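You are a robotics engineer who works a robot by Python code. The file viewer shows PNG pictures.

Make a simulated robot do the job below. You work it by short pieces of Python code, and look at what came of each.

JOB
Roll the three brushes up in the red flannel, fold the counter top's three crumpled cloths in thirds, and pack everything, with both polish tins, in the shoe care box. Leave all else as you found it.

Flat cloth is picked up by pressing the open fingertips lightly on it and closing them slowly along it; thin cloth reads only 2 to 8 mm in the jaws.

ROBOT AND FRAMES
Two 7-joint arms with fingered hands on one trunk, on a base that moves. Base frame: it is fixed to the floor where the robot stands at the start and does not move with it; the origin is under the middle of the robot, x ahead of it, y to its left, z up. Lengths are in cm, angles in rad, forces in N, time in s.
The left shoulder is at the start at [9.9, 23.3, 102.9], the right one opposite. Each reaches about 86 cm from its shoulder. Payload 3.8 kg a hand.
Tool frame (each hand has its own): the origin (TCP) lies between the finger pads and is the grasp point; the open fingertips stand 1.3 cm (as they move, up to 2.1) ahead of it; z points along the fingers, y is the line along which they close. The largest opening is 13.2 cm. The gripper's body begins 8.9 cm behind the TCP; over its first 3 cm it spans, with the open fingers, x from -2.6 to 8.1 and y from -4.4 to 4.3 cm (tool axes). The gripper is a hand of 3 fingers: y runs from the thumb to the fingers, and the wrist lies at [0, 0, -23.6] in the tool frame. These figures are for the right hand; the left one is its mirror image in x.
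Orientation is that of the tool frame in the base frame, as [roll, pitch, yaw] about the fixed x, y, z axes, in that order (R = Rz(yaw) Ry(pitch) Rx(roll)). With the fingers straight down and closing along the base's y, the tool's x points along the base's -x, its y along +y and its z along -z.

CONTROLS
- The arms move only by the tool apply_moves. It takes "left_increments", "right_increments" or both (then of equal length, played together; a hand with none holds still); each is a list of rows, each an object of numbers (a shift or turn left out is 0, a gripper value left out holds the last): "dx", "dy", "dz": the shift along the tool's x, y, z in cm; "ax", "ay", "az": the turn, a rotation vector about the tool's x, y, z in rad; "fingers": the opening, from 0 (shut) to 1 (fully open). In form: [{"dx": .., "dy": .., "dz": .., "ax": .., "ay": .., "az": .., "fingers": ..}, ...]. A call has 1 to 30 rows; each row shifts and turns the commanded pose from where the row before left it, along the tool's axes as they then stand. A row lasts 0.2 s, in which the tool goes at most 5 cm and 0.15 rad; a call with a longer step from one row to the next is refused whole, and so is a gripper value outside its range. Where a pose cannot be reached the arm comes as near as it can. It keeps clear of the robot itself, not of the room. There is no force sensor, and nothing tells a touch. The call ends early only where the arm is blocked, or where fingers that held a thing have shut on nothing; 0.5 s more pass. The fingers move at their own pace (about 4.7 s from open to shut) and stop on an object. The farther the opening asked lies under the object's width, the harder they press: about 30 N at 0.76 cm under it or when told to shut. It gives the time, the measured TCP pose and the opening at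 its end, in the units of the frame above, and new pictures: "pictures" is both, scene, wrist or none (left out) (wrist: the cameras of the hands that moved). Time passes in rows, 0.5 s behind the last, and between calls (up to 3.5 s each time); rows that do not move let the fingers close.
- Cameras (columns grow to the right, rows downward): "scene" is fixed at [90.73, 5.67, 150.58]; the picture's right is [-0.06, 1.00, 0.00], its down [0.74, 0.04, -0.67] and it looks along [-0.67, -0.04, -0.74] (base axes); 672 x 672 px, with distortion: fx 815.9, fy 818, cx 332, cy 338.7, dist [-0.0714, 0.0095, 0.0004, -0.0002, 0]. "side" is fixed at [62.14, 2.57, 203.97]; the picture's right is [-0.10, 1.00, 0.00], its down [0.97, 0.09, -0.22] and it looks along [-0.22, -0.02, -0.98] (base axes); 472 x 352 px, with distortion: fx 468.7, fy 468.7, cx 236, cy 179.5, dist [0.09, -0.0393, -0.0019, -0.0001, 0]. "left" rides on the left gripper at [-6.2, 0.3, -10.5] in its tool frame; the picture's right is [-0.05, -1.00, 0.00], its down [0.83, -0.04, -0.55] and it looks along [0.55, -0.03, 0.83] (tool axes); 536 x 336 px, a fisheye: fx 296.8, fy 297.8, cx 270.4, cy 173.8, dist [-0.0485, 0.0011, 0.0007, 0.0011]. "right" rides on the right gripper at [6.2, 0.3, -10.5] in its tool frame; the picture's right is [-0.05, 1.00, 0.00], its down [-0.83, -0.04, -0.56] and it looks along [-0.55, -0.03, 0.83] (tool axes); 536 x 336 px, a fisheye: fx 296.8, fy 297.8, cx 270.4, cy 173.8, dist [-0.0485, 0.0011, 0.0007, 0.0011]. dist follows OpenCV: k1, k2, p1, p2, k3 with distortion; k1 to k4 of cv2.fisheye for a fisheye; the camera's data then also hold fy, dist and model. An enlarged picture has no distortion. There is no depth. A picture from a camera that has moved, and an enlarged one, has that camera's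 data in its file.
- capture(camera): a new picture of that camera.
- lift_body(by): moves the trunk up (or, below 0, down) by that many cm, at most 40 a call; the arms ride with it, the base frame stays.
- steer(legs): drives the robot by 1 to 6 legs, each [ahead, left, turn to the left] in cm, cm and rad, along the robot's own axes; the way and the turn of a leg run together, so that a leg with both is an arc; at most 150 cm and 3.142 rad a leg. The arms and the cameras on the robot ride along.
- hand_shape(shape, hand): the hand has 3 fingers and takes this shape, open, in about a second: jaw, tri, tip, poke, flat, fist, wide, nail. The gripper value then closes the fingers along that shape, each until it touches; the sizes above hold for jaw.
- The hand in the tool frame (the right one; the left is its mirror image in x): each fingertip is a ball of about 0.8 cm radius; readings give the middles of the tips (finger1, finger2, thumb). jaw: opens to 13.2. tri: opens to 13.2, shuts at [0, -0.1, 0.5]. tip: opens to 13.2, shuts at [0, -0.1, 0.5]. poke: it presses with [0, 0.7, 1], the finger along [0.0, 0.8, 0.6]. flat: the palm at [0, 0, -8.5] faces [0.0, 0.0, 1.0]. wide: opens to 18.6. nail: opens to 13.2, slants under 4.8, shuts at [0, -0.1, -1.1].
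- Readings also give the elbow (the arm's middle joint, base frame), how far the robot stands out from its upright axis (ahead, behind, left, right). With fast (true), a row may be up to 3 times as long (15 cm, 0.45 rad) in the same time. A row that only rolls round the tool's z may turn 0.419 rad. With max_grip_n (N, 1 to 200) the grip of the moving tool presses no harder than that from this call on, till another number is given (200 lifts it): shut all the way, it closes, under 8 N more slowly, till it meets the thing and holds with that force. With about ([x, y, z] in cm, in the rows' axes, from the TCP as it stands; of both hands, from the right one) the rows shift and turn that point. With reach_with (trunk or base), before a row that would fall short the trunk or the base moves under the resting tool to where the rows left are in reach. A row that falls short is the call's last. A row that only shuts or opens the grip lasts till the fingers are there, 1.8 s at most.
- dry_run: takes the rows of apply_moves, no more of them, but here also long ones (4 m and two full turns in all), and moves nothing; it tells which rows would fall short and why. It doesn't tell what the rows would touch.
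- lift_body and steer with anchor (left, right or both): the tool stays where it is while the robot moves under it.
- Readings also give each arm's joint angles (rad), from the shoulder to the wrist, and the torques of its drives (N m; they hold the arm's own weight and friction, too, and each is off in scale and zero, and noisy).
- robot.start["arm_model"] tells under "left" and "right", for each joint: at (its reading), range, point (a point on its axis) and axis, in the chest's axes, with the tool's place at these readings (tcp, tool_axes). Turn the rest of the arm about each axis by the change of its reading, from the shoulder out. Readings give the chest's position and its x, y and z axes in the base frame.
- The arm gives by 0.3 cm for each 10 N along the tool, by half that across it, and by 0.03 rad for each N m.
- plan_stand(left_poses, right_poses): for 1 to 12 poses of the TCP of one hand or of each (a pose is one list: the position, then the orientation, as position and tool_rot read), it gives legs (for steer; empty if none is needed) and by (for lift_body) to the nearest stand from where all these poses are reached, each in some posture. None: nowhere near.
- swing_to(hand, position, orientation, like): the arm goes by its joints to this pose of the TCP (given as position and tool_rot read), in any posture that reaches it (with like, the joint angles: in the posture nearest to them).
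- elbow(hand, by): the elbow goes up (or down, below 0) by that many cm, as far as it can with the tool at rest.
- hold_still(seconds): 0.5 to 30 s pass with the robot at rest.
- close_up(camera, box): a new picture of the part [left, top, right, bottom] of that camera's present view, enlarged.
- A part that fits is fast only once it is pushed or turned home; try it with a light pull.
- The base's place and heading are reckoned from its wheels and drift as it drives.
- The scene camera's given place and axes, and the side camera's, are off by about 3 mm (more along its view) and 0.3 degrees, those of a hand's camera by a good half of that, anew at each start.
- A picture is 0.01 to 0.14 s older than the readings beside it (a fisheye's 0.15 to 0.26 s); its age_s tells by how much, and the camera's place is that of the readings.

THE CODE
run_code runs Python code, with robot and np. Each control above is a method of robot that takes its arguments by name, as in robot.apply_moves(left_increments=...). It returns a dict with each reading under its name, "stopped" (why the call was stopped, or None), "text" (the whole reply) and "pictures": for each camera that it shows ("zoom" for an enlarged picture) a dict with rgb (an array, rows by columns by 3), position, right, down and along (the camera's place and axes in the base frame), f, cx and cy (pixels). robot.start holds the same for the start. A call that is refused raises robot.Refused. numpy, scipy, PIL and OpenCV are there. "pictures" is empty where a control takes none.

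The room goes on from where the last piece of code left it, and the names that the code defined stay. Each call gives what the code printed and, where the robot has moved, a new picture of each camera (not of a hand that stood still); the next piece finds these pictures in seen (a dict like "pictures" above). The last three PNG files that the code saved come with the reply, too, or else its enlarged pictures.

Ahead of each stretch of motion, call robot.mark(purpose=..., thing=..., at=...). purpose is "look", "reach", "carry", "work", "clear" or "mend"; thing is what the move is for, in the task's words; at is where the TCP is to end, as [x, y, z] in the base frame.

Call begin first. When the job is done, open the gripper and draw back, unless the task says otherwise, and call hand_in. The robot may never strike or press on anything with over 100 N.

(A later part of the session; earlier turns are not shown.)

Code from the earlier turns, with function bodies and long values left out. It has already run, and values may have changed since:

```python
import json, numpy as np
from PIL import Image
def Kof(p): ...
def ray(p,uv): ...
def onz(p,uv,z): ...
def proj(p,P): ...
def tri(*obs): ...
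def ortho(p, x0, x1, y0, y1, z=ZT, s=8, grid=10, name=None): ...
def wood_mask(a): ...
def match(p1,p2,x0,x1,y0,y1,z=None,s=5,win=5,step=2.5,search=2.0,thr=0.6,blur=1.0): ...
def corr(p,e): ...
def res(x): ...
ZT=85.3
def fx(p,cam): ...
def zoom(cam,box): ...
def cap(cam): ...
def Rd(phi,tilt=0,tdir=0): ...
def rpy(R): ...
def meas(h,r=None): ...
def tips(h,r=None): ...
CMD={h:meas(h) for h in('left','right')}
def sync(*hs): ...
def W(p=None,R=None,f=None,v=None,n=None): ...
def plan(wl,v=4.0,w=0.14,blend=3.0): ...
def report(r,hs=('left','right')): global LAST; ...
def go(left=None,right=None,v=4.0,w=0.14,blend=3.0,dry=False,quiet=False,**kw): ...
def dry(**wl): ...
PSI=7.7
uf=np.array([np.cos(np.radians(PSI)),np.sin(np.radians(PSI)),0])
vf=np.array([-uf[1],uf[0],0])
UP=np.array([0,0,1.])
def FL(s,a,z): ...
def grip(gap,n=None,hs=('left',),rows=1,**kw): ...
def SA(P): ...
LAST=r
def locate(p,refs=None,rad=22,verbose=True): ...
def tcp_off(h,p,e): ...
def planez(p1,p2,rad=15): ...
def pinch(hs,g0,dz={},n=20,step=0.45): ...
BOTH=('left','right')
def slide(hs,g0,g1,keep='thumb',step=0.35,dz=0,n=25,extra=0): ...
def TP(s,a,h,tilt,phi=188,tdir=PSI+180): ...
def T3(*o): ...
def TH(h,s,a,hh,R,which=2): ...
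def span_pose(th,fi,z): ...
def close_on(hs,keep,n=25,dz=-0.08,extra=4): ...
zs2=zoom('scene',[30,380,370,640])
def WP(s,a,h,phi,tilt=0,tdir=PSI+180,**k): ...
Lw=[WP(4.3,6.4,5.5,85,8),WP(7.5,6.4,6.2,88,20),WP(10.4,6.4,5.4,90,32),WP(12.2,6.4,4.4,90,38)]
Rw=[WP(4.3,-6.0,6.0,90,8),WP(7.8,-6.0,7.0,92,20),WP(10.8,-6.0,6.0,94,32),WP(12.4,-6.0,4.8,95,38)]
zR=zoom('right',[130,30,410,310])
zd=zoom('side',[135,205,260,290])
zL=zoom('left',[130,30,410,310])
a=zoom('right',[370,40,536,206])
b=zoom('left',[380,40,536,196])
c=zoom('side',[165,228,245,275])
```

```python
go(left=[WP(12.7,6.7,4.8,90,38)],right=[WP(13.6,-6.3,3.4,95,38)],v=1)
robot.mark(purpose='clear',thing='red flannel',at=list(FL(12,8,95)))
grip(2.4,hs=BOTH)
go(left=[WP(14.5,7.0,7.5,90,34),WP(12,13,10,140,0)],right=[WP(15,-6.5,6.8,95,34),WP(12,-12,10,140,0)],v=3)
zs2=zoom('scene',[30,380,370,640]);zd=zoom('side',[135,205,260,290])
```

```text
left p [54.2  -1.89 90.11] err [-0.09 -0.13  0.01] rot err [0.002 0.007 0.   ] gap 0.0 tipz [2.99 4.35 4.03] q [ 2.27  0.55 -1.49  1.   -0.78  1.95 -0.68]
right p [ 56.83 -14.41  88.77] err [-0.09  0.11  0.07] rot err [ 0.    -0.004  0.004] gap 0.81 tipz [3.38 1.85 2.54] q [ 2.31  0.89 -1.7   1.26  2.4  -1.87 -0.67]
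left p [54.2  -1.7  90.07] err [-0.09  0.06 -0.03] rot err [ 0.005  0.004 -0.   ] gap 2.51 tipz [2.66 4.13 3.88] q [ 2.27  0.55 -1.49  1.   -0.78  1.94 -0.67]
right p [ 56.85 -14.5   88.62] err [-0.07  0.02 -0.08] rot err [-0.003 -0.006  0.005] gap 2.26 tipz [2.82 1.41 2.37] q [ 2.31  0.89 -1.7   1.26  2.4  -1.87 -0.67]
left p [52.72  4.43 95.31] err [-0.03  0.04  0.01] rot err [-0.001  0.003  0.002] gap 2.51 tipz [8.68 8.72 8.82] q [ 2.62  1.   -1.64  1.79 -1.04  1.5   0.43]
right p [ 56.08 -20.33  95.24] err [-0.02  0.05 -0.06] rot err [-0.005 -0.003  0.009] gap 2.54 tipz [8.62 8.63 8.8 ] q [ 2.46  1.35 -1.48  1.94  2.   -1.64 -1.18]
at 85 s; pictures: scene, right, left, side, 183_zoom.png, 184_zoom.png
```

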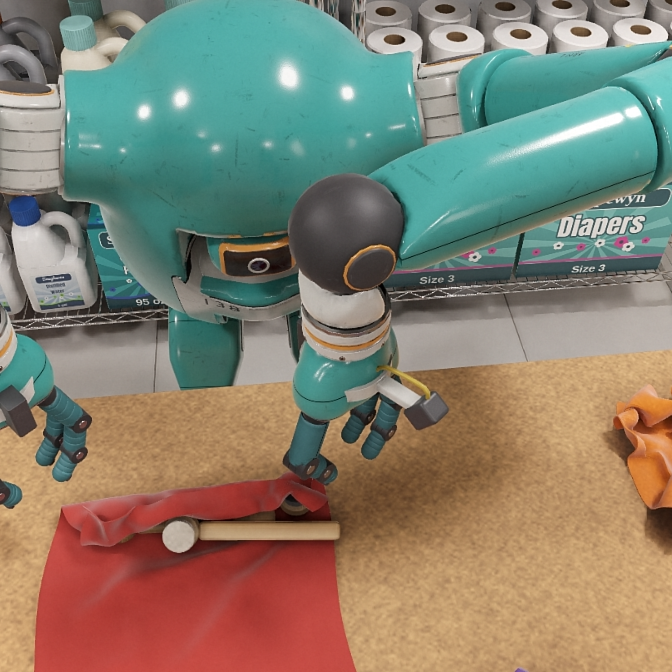

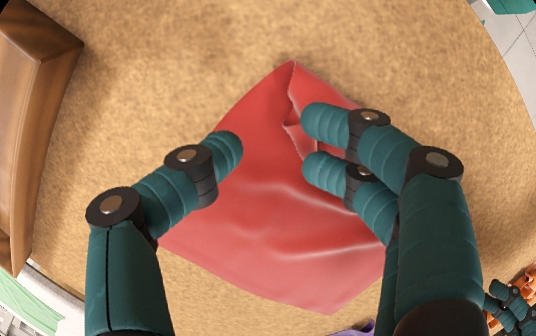

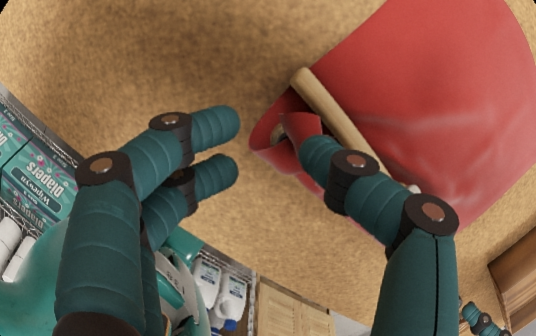

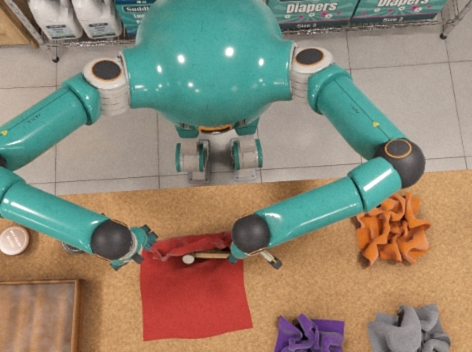

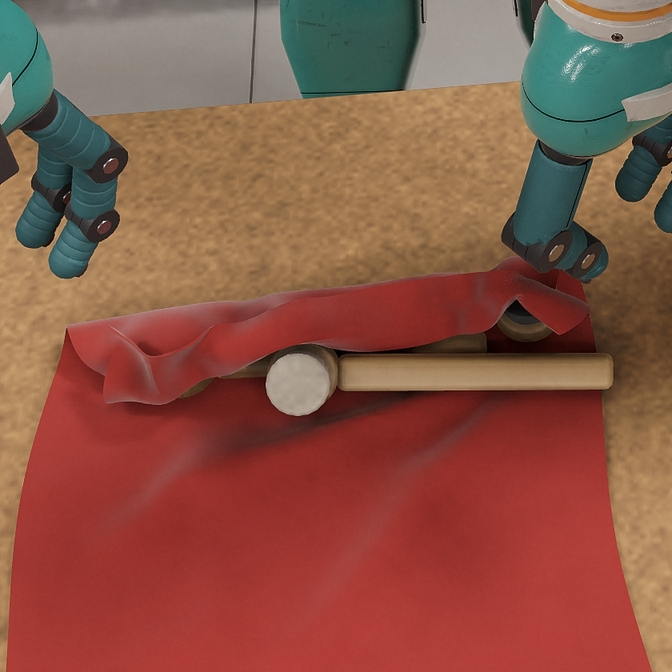

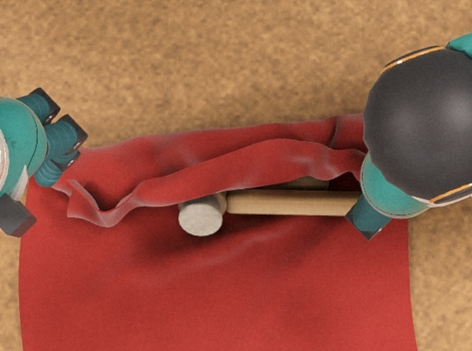

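```python
a=zoom('scene',[50,450,210,580]);b=zoom('scene',[190,440,350,570]);c=zoom('left',[230,50,430,230])
Image.fromarray(a['rgb']).save('a.png');Image.fromarray(b['rgb']).save('b.png');Image.fromarray(c['rgb']).save('c.png')
print('white head',T3((zs2,(298,384)),(zd,(201,218))),'neck',T3((zs2,(342,365)),(zd,(229,203))),'end',SA(onz(zs2,(612,365),86.5)))
```

```text
white head (array([14.39, -1.16,  2.62]), [0.06, 0.06]) neck (array([13.49,  0.69,  2.41]), [0.02, 0.02]) end [13.78 12.74 86.5 ]
at 85 s; pictures: a.png, b.png, c.png
```

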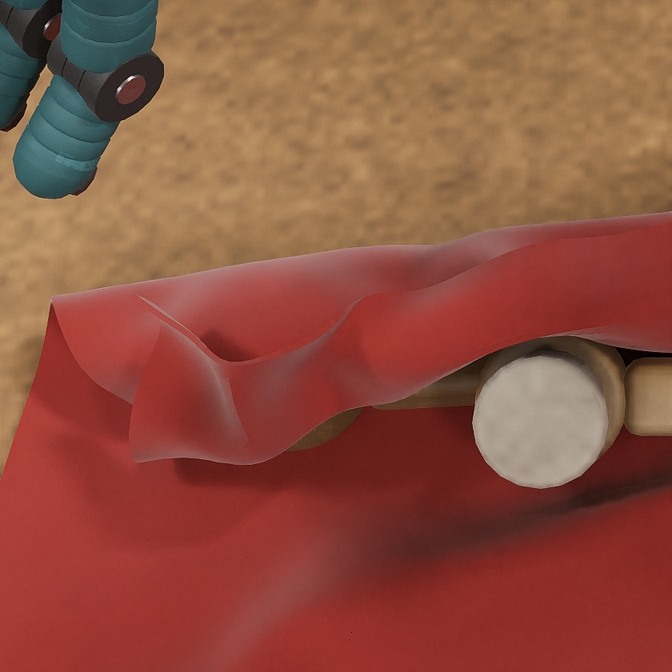

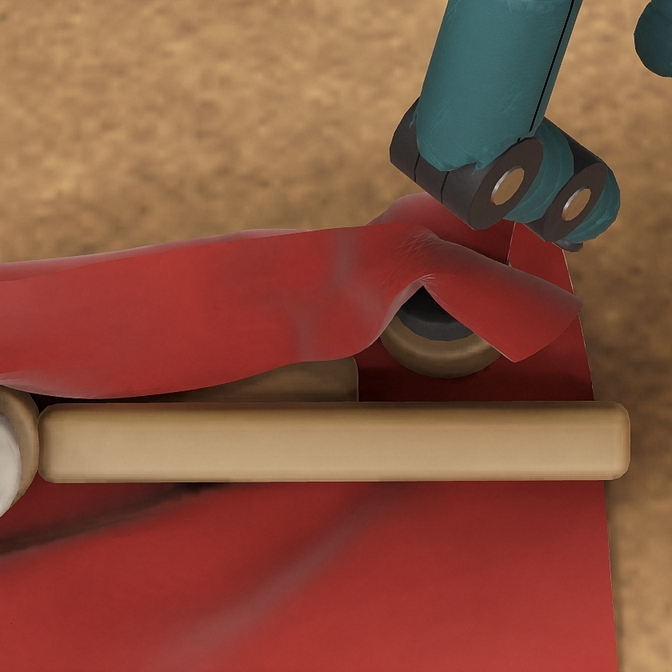

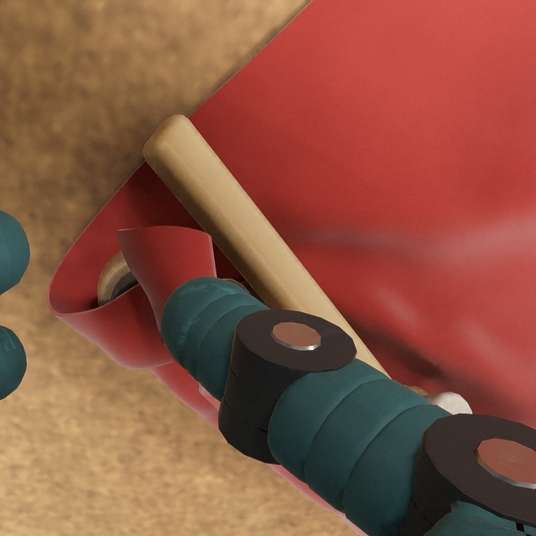

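```python
robot.mark(purpose='mend',thing='white brush: push it back in',at=list(FL(13.7,8.5,87.5)))
R=Rd(98-5,25,278-5)
def FI(s,a,hh,R,g): return FL(s,a,ZT+hh)-R@np.array([0,g/2+.85,.5])
go(left=[W(FI(13.7,15.2,5,R,3.2),R,3.2),W(FI(13.7,14.8,1.35,R,3.2),v=1.5)],right=[WP(10,-4.5,9.5,188,f=3),WP(9.5,-4,8.5,188)],v=3)
zL=zoom('left',[130,30,410,310]);zR=zoom('right',[130,30,410,310]);zs2=zoom('scene',[30,380,370,640])
print([SA(t) for t in tips('left')])
```

```text
left p [54.22  4.43 88.18] err [-0.08  0.03  0.04] rot err [0.007 0.001 0.   ] gap 3.25 tipz [0.58 0.59 2.69] q [ 2.24  1.23 -1.48  1.92 -1.09  1.13 -0.55]
right p [ 52.45 -12.77  93.7 ] err [-0.1   0.02 -0.1 ] rot err [-0.003 -0.002  0.003] gap 3.07 tipz [7.07 7.13 7.23] q [ 2.42  1.15 -1.41  1.98  1.99 -1.6  -1.77]
[array([14.83, 14.71, 86.68]), array([12.42, 14.98, 86.69]), array([13.27, 10.4 , 88.79])]
at 88 s; pictures: scene, right, left, side, 190_zoom.png, 191_zoom.png, 192_zoom.png
```

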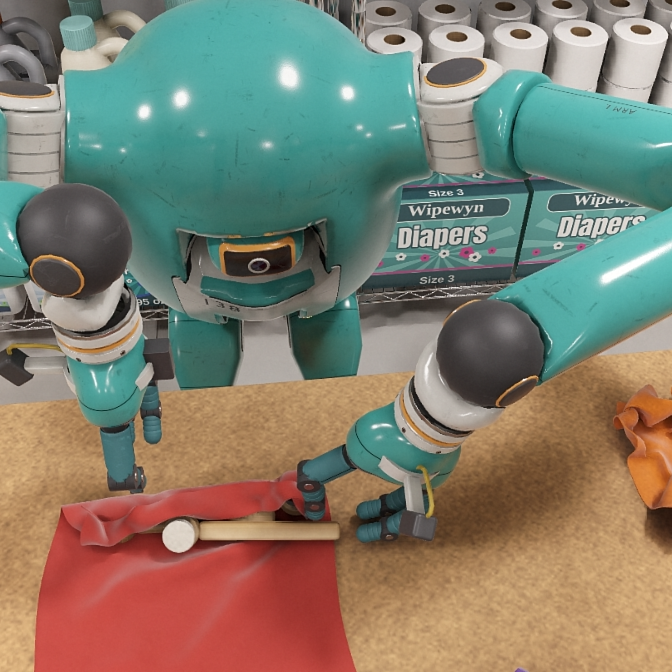

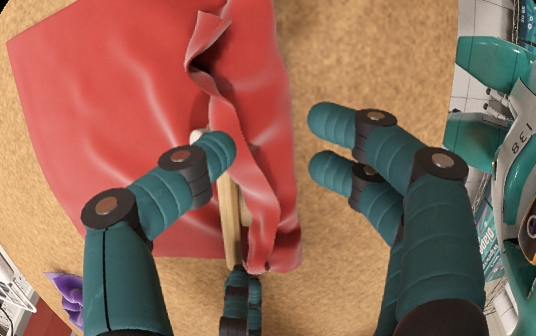

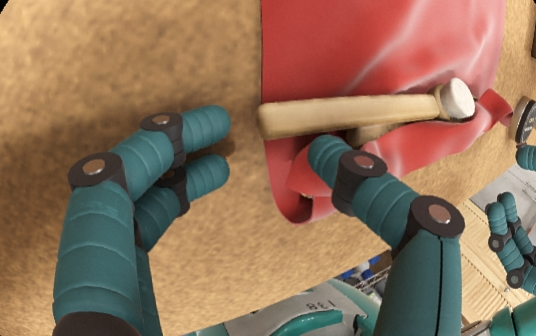

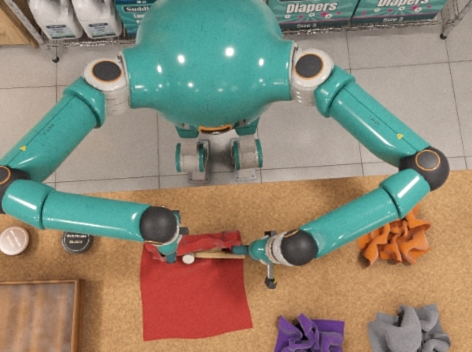

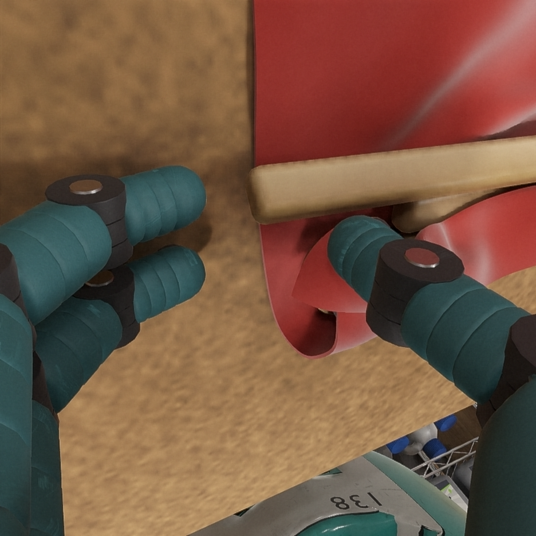

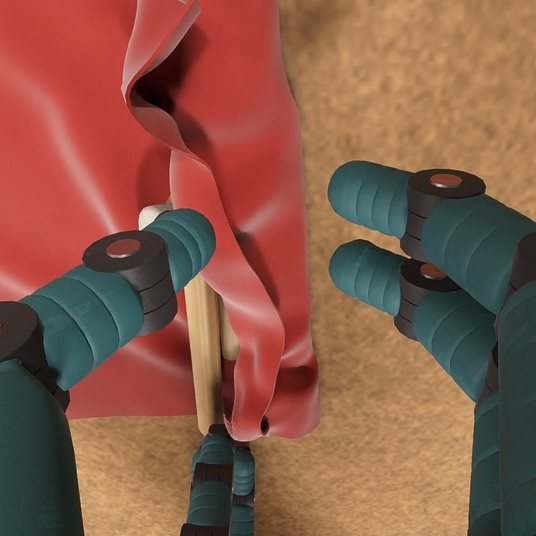

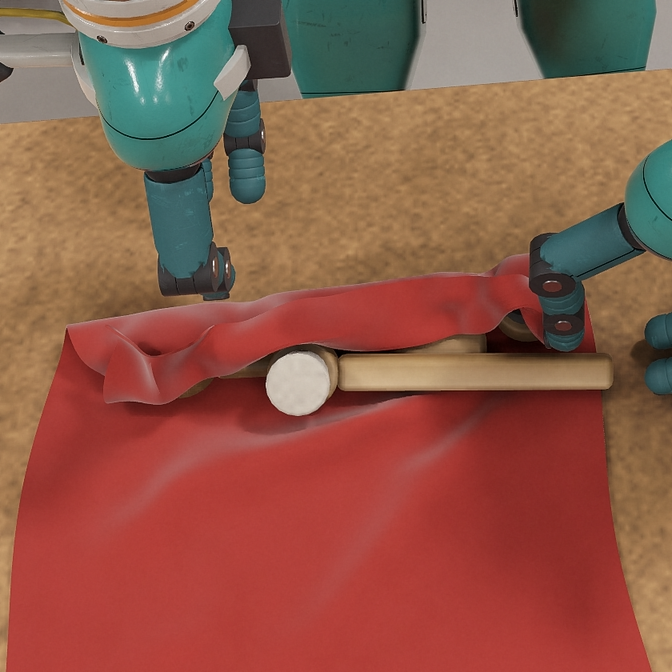

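```python
print(T3((zL,(252,195)),(zs2,(612,371))),SA(onz(zL,(252,195),86.3)))
s_=SA(onz(zL,(252,195),86.3))[0]
R=Rd(98-3,25,278-3)
go(left=[W(FI(s_,13.6,1.3,R,3.2),R,v=1),W(FI(s_-.3,10.3,1.3,R,3.2),v=.8)],blend=0)
zL=zoom('left',[130,30,410,310]);zs2=zoom('scene',[30,380,370,640]);zR2=zoom('right',[130,0,410,280])
```

```text
(array([14.44, 12.7 ,  1.67]), [0.09, 0.09]) [14.2  12.45 86.3 ]
left p [5.512e+01 2.000e-02 8.807e+01] err [-0.05  0.05 -0.02] rot err [ 0.006  0.005 -0.004] gap 3.25 tipz [0.47 0.49 2.58] q [ 2.28  1.1  -1.5   1.88 -1.13  1.08 -0.43]
at 89 s; pictures: scene, left, side, 195_zoom.png, 196_zoom.png, 197_zoom.png
```

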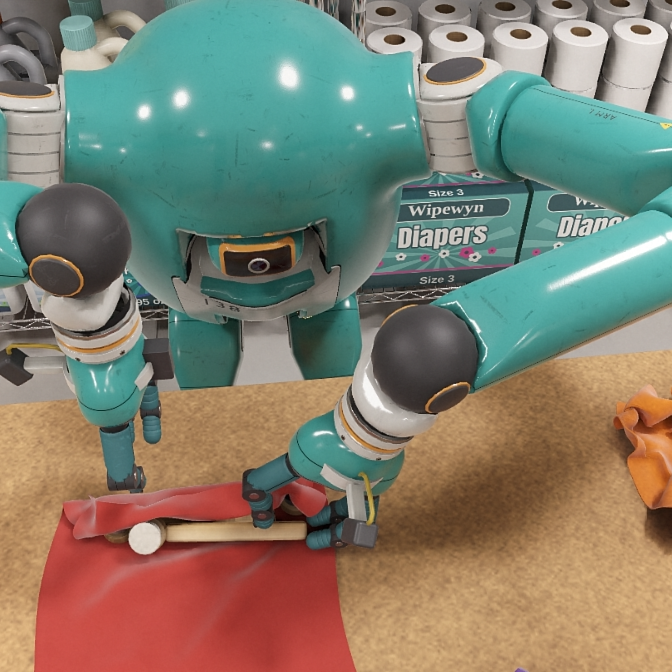

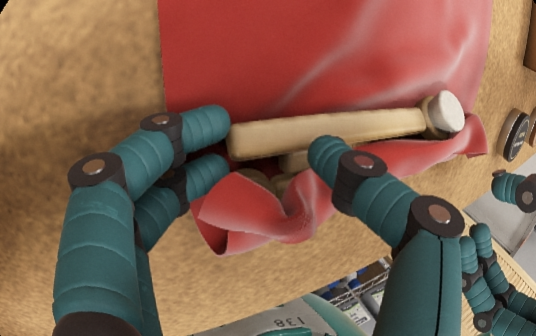

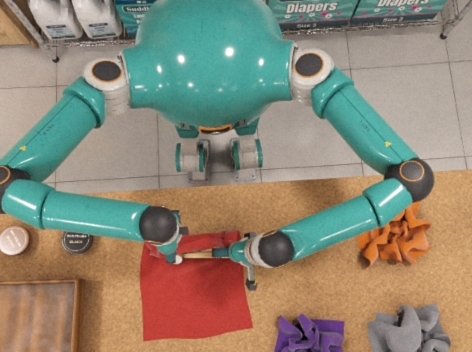

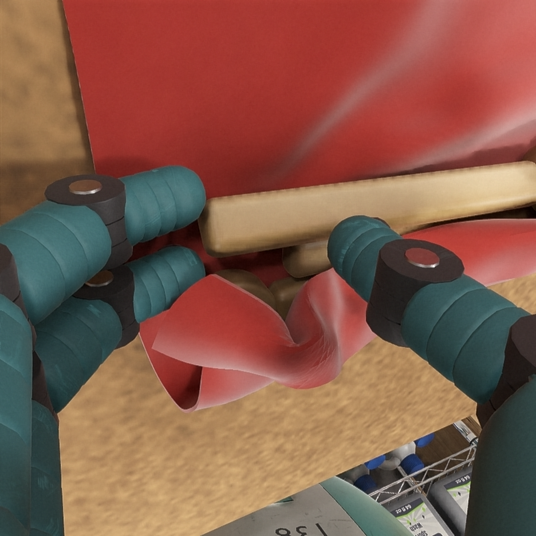

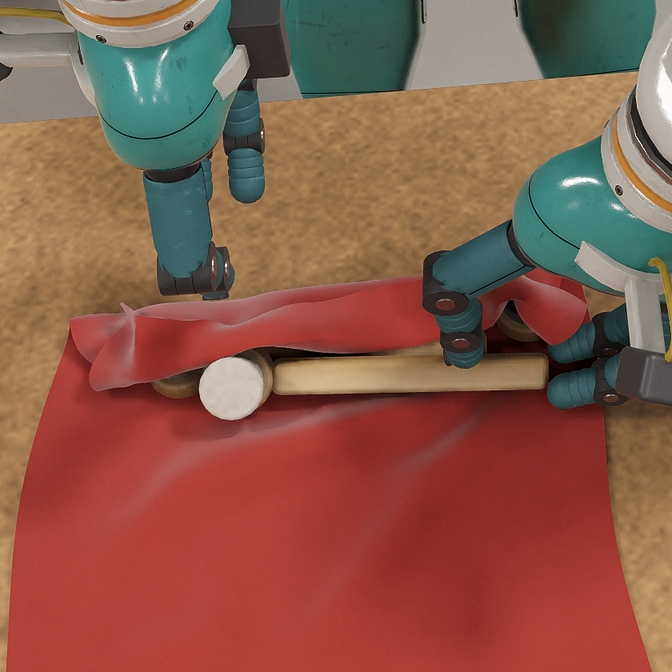

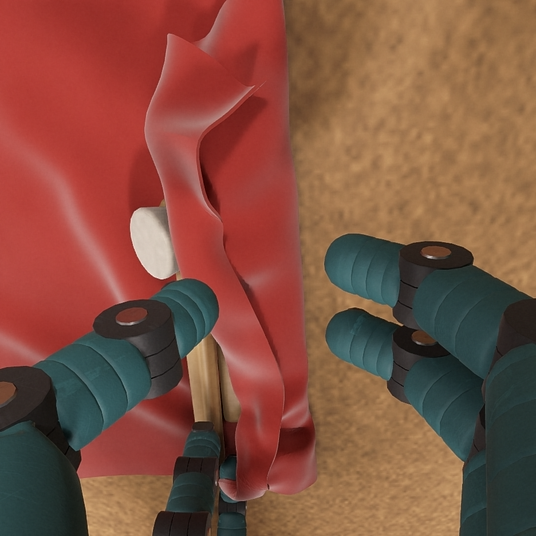

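```python
robot.mark(purpose='mend',thing='red flannel: turn the hem forward',at=list(FL(10,6,89)))
go(left=[W(CMD['left'][0]+1.2*vf+0.8*UP,v=1.5),W(CMD['left'][0]+2*vf+4.5*UP,v=2.5),WP(9.5,7.5,8.5,188,6,278,f=3)],blend=1.5)
zL=zoom('left',[150,20,430,300]);zs2=zoom('scene',[40,430,360,610]);zR=zoom('right',[130,0,410,280])
```

```text
left p [51.01 -1.36 93.79] err [ 0.    0.03 -0.01] rot err [0.003 0.004 0.002] gap 3.13 tipz [7.12 7.23 7.35] q [ 2.67  0.93 -1.7   1.85 -1.    1.3   1.35]
at 93 s; pictures: scene, left, side, 200_zoom.png, 201_zoom.png, 202_zoom.png
```

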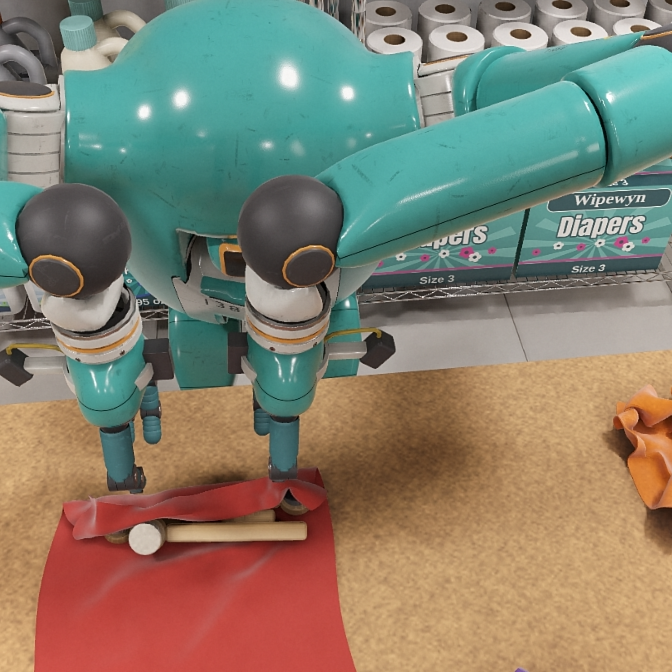

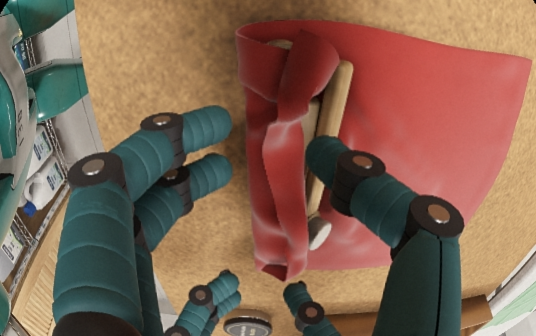

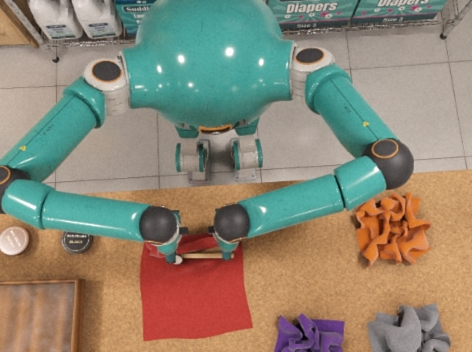

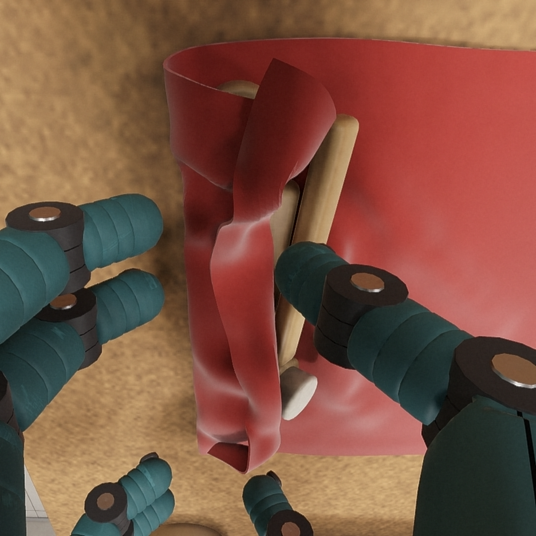

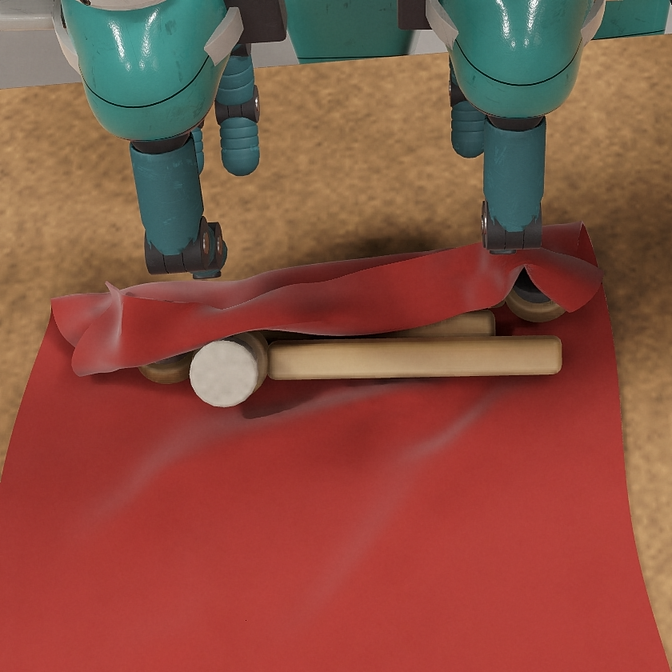

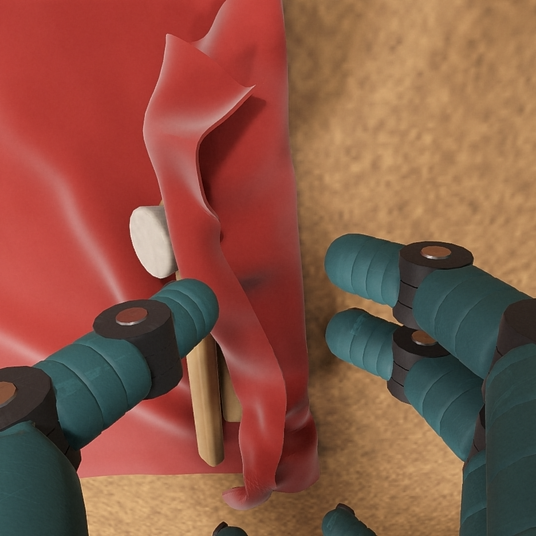

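```python
def curve(pa,A,pb,B):
    B=np.array(B,float);t=np.linspace(0,len(B)-1,40*len(B));Bs=np.stack([np.interp(t,np.arange(len(B)),B[:,k]) for k in(0,1)],1)
    db=ray(pb,Bs);ob=np.array(pb['position']);oa=np.array(pa['position']);out=[]
    for uv in A:
        da=ray(pa,uv)[0];n=np.cross(da,db);dist=np.abs(n@(ob-oa))/np.linalg.norm(n,axis=1);k=dist.argmin()
        X,e=tri((pa,uv),(pb,Bs[k]));out.append((X,e[0]))
    return out
def show(o):
    for X,e in o: print('  ',SA(X)-[0,0,ZT],e)
Es=[(106,283),(125,297),(180,303),(230,305),(270,292),(330,275),(400,260),(460,249),(485,247)]
print('edge R');show(curve(zs2,Es,zR,[(254,86),(215,125),(198,145),(203,195),(219,222),(224,255),(250,300),(280,360),(286,400),(280,440)]))
print('edge L');show(curve(zs2,Es[3:],zL,[(236,160),(232,215),(220,228),(212,255),(215,300),(235,370),(250,410),(248,470)]))
Cs=[(78,375),(140,367),(200,343),(250,328),(330,334),(400,330),(480,308)]
print('crease');show(curve(zs2,Cs,zR,[(168,35),(145,125),(163,190),(175,265),(215,335),(240,400),(243,480)]))
print('near bound');show(curve(zs2,[(60,295),(200,280),(300,260),(400,252)],zR,[(286,0),(292,150),(300,280),(310,400)]))
print('white',T3((zs2,(223,374)),(zR,(150,243))),T3((zs2,(560,350)),(zL,(346,118))))
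```

```text
edge R
   [ 9.68 -9.39  2.68] 0.1
   [10.62 -8.53  2.89] 0.0
   [11.49 -6.01  3.51] 0.0
   [11.18 -4.11  2.58] 0.0
   [10.67 -2.44  2.58] 0.01
   [9.78 0.04 2.21] 0.01
   [9.01 3.02 1.78] 0.01
   [9.05 5.7  2.39] 0.01
   [9.2  6.79 2.62] 0.03
edge L
   [11.29 -4.07  2.75] 0.0
   [10.75 -2.43  2.7 ] 0.0
   [10.03  0.09  2.58] 0.0
   [9.43 3.08 2.45] 0.01
   [9.56 5.74 3.19] 0.0
   [9.95 6.86 3.81] 0.01
crease
   [ 12.63 -10.85   0.18] 0.01
   [13.48 -7.78  1.97] 0.01
   [13.07 -5.18  2.86] 0.01
   [12.81 -3.05  3.31] 0.01
   [12.35  0.06  1.64] 0.02
   [11.89  2.93  0.75] 0.01
   [11.35  6.45  1.2 ] 0.0
near bound
   [  8.59 -11.88   0.32] 0.28
   [ 8.28 -6.05  0.13] 0.0
   [ 8.06 -1.53  0.84] 0.01
   [7.73 2.89 0.44] 0.0
white (array([14.16, -4.15,  2.22]), [0.11, 0.11]) (array([13.87,  9.75,  1.61]), [0.05, 0.05])
at 93 s; pictures: none, as the robot has not moved
```

```python
a=zoom('scene',[260,455,340,535]);b=zoom('left',[235,15,365,145])
Image.fromarray(a['rgb']).save('a.png');Image.fromarray(b['rgb']).save('b.png')
print(T3((zs2,(601,270)),(zL,(273,58))),T3((zs2,(567,312)),(zL,(336,108))),T3((zs2,(585,224)),(zL,(165,66))))
```

```text
(array([10.87, 11.73,  2.85]), [0.04, 0.04]) (array([13.02, 10.3 ,  3.09]), [0.13, 0.13]) (array([ 7.46, 11.13,  1.44]), [0.18, 0.18])
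at 93 s; pictures: a.png, b.png
```

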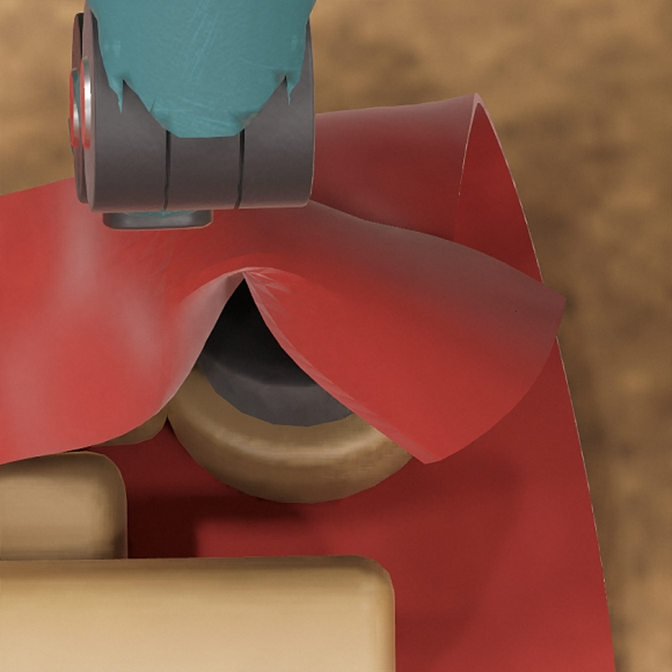

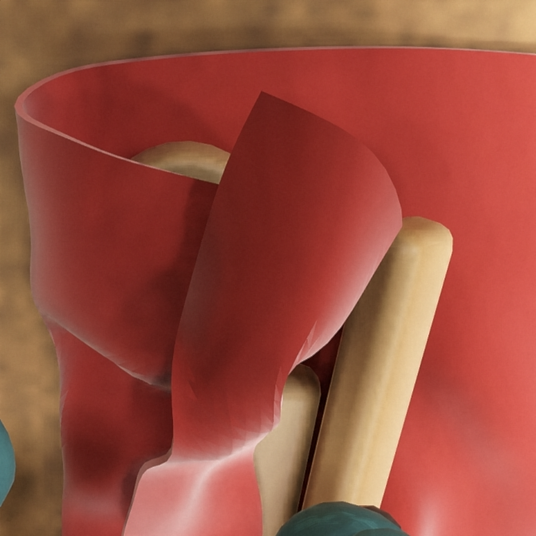

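```python
R=Rd(188)
go(right=[W(FL(9.6,-.5,ZT+5),R,3.2),W(FL(9.6,-.5,ZT+2.75),v=1.2)],left=[WP(10,13,8,188,6,278),W()],v=3)
zR=zoom('right',[170,60,370,260])
close_on(('right',),{'right':'thumb'},n=15,dz=0.15)
zR2=zoom('right',[170,60,370,260]);zs2=zoom('scene',[40,430,360,610])
```

```text
left p [50.74  4.13 93.24] err [-0.03  0.01 -0.06] rot err [ 0.003  0.002 -0.002] gap 3.13 tipz [6.56 6.68 6.81] q [ 2.64  1.09 -1.71  1.94 -1.03  1.32  1.28]
right p [52.11 -9.33 87.93] err [-0.07 -0.02 -0.12] rot err [-0.005 -0.002  0.002] gap 3.25 tipz [1.33 1.33 1.5 ] q [ 2.36  1.03 -1.47  2.    1.89 -1.48 -1.68]
right p [54.05 -9.06 88.1 ] err [-0.14 -0.03 -0.1 ] rot err [-0.003 -0.002  0.002] gap 0.0 tipz [1.62 1.53 1.71] q [ 2.35  1.02 -1.47  1.92  1.88 -1.5  -1.74]
right [[1.14, -0.09, 0.38], [-1.24, 0.63, 0.47], [0.04, -0.34, 0.29]]
at 97 s; pictures: scene, right, left, side, 207_zoom.png, 209_zoom.png, 210_zoom.png
```

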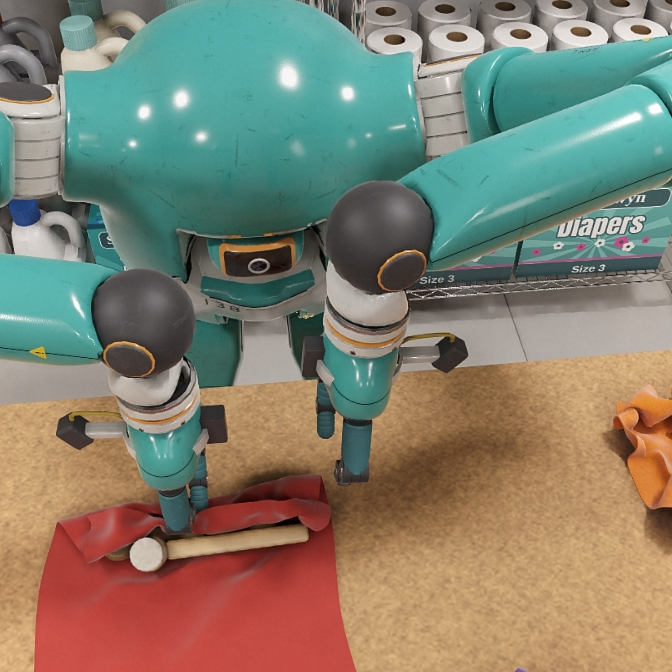

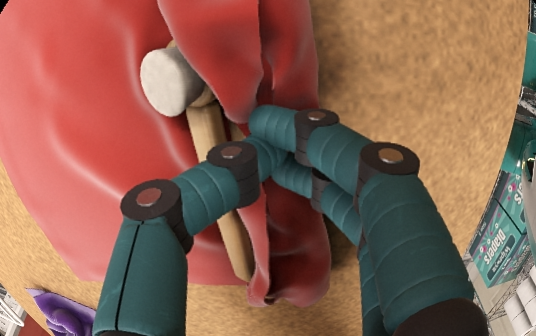

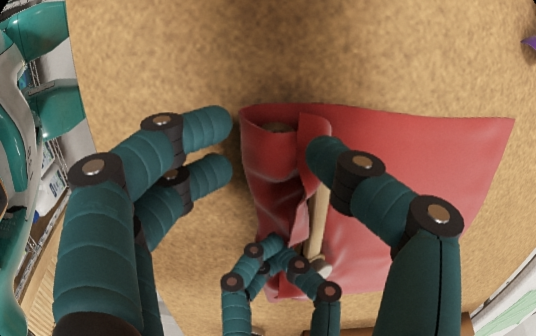

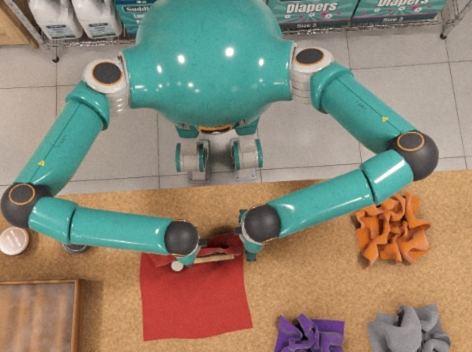

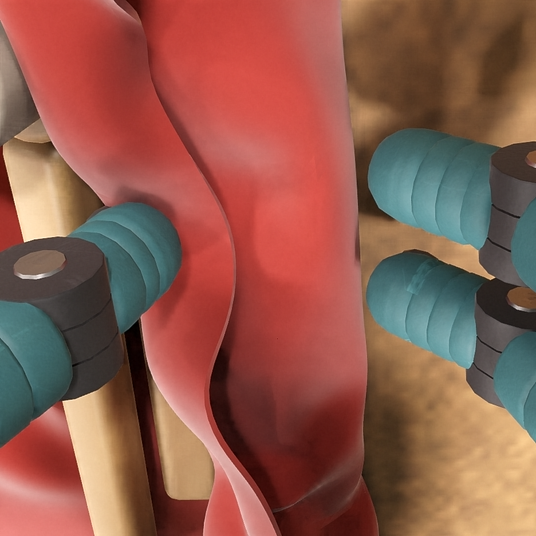

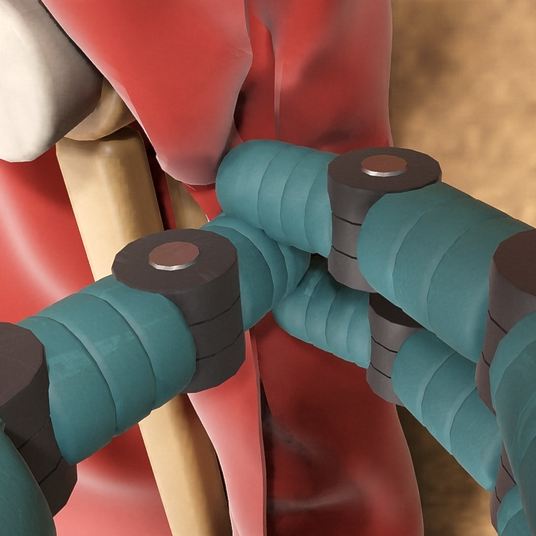

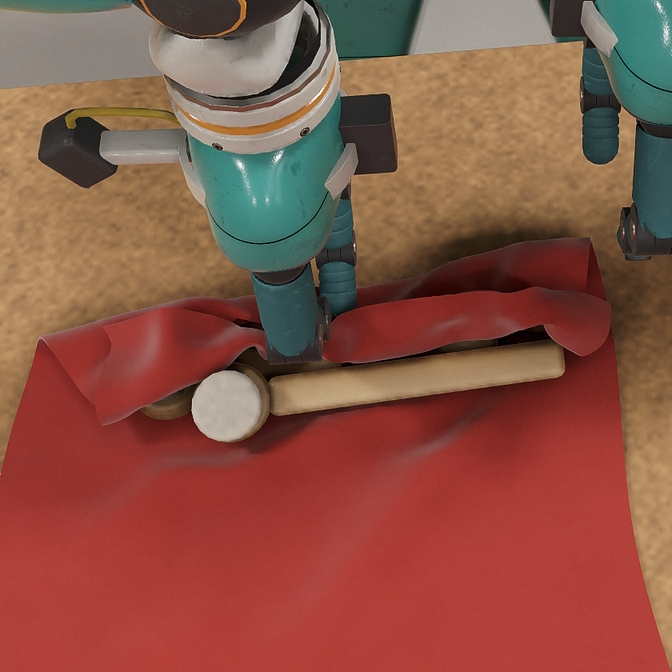

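```python
a=zoom('left',[225,190,335,300])
go(right=[W(CMD['right'][0]+2*UP+0.3*uf,v=1)])
print(LAST['right_fingertips'])
zR=zoom('right',[150,20,410,280]);b=zoom('left',[225,190,335,300])
```

```text
right p [54.36 -8.99 90.12] err [-0.12 -0.   -0.08] rot err [-0.003 -0.002  0.003] gap 0.0 tipz [3.64 3.44 3.75] q [ 2.37  1.02 -1.44  1.89  1.92 -1.54 -1.76]
[[1.14, -0.09, 0.38], [-1.15, 0.62, 0.58], [-0.07, -0.19, 0.27]]
at 98 s; pictures: scene, right, side, 212_zoom.png, 214_zoom.png, 215_zoom.png
```

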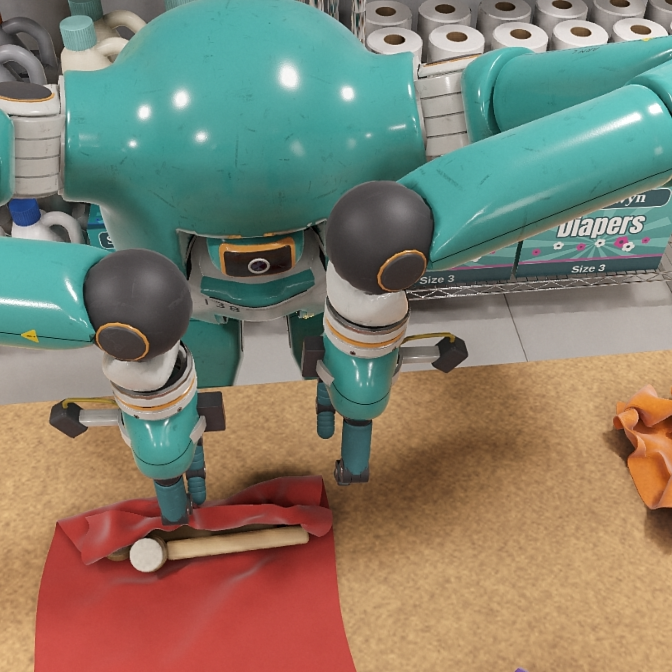

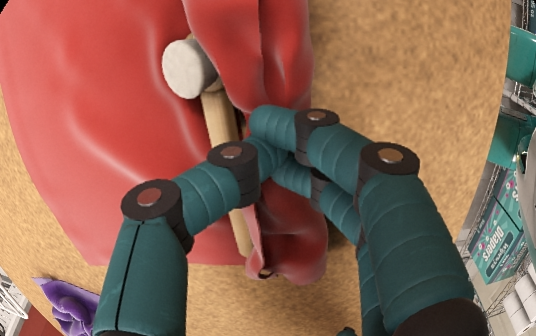

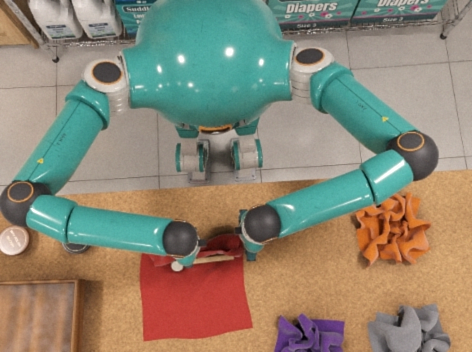

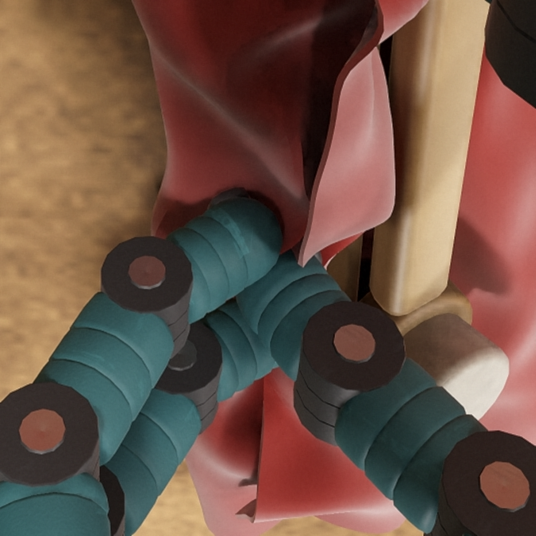

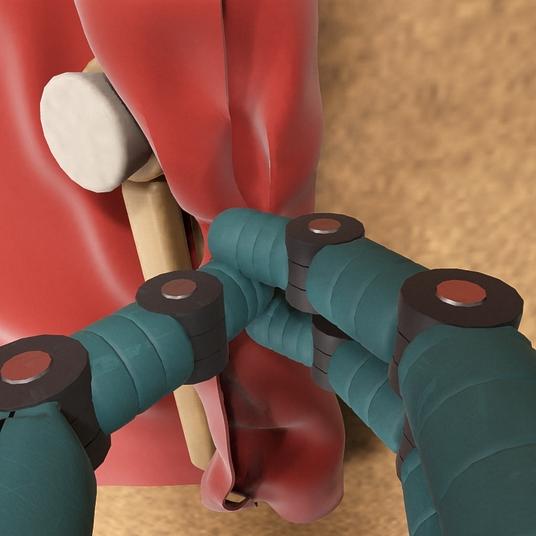

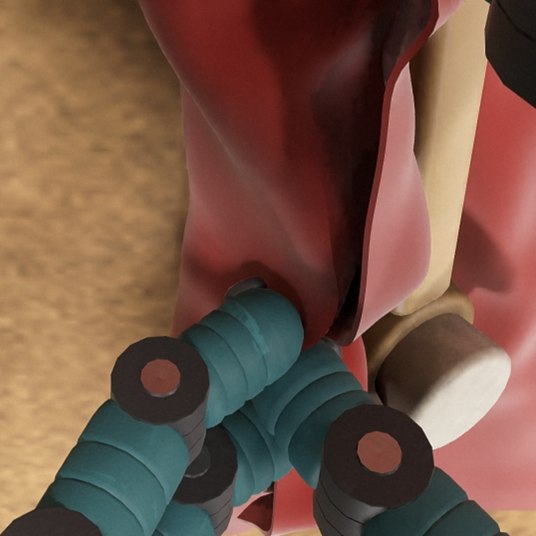

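```python
robot.mark(purpose='work',thing='red flannel: flap over the white brush',at=list(FL(17,0.2,88)))
go(right=[WP(14.2,0,5.0,188,15),WP(16.3,0.2,4.0,188,28),WP(17.3,0.2,2.7,188,33)],v=1.2,w=.1,blend=1)
zR=zoom('right',[150,20,410,280]);zL=zoom('left',[210,70,450,310]);zd=zoom('side',[135,205,260,290])
```

```text
right p [59.59 -7.55 87.98] err [-0.13  0.03 -0.02] rot err [0.001 0.006 0.006] gap 0.0 tipz [1.51 1.74 1.55] q [ 2.22  0.66 -1.47  0.99  2.21 -1.95 -2.25]
at 100 s; pictures: scene, right, side, 218_zoom.png, 219_zoom.png, 220_zoom.png
```

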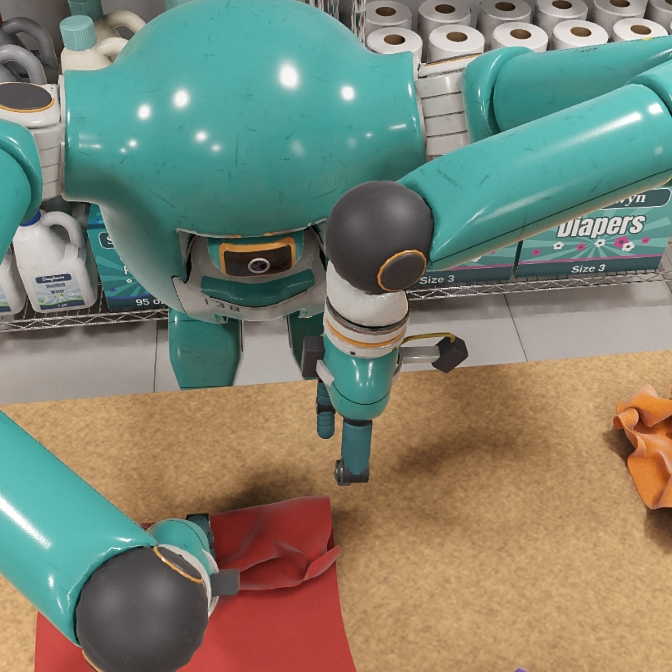

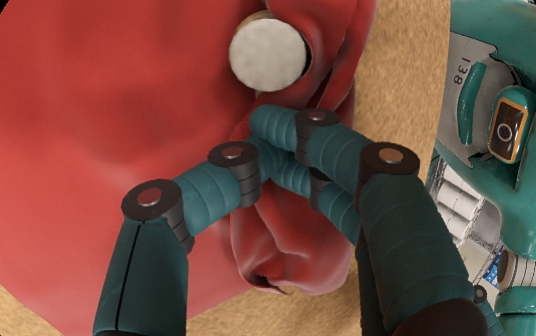

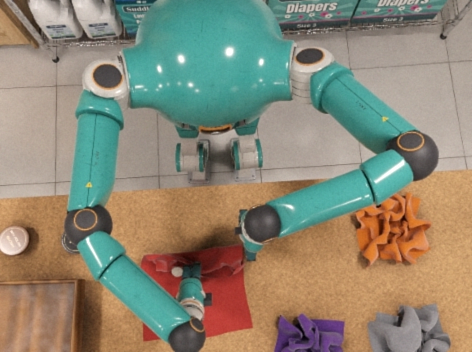

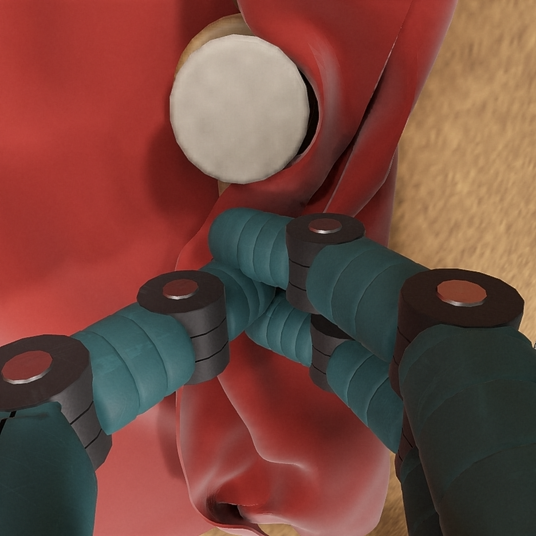

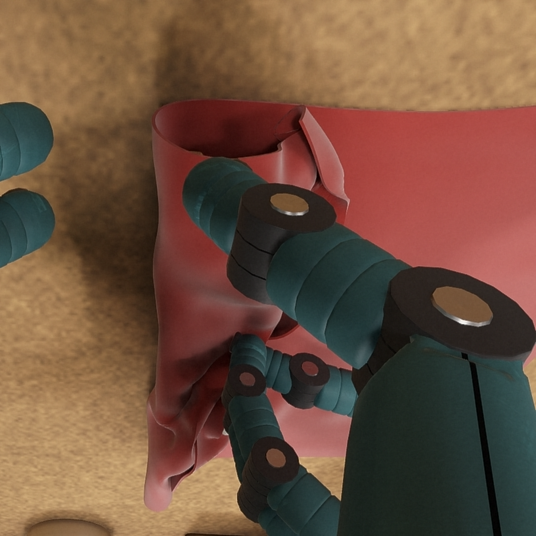

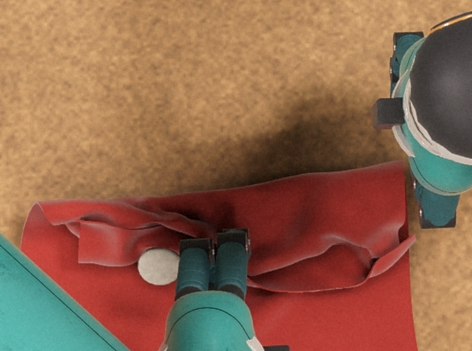

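```python
robot.mark(purpose='clear',thing='red flannel',at=list(FL(15,-8,94)))
p,R=CMD['right']
go(right=[W(p-1.3*R[:,1]+0.5*UP,f=2.4,n=5),W(p-1.3*R[:,1]-4*R[:,2]+1*UP,v=2),WP(15,-8,9,188,0,f=3)],blend=1,w=.12)
zR=zoom('right',[130,0,410,280]);zs2=zoom('scene',[30,460,360,660]);zL=zoom('left',[210,70,450,310])
```

```text
right p [ 58.44 -15.94  94.26] err [-0.1   0.08 -0.04] rot err [-0.002 -0.004  0.007] gap 2.91 tipz [7.67 7.64 7.81] q [ 2.57  1.2  -1.67  1.81  2.04 -1.53 -2.04]
at 103 s; pictures: scene, right, side, 223_zoom.png, 224_zoom.png, 225_zoom.png
```

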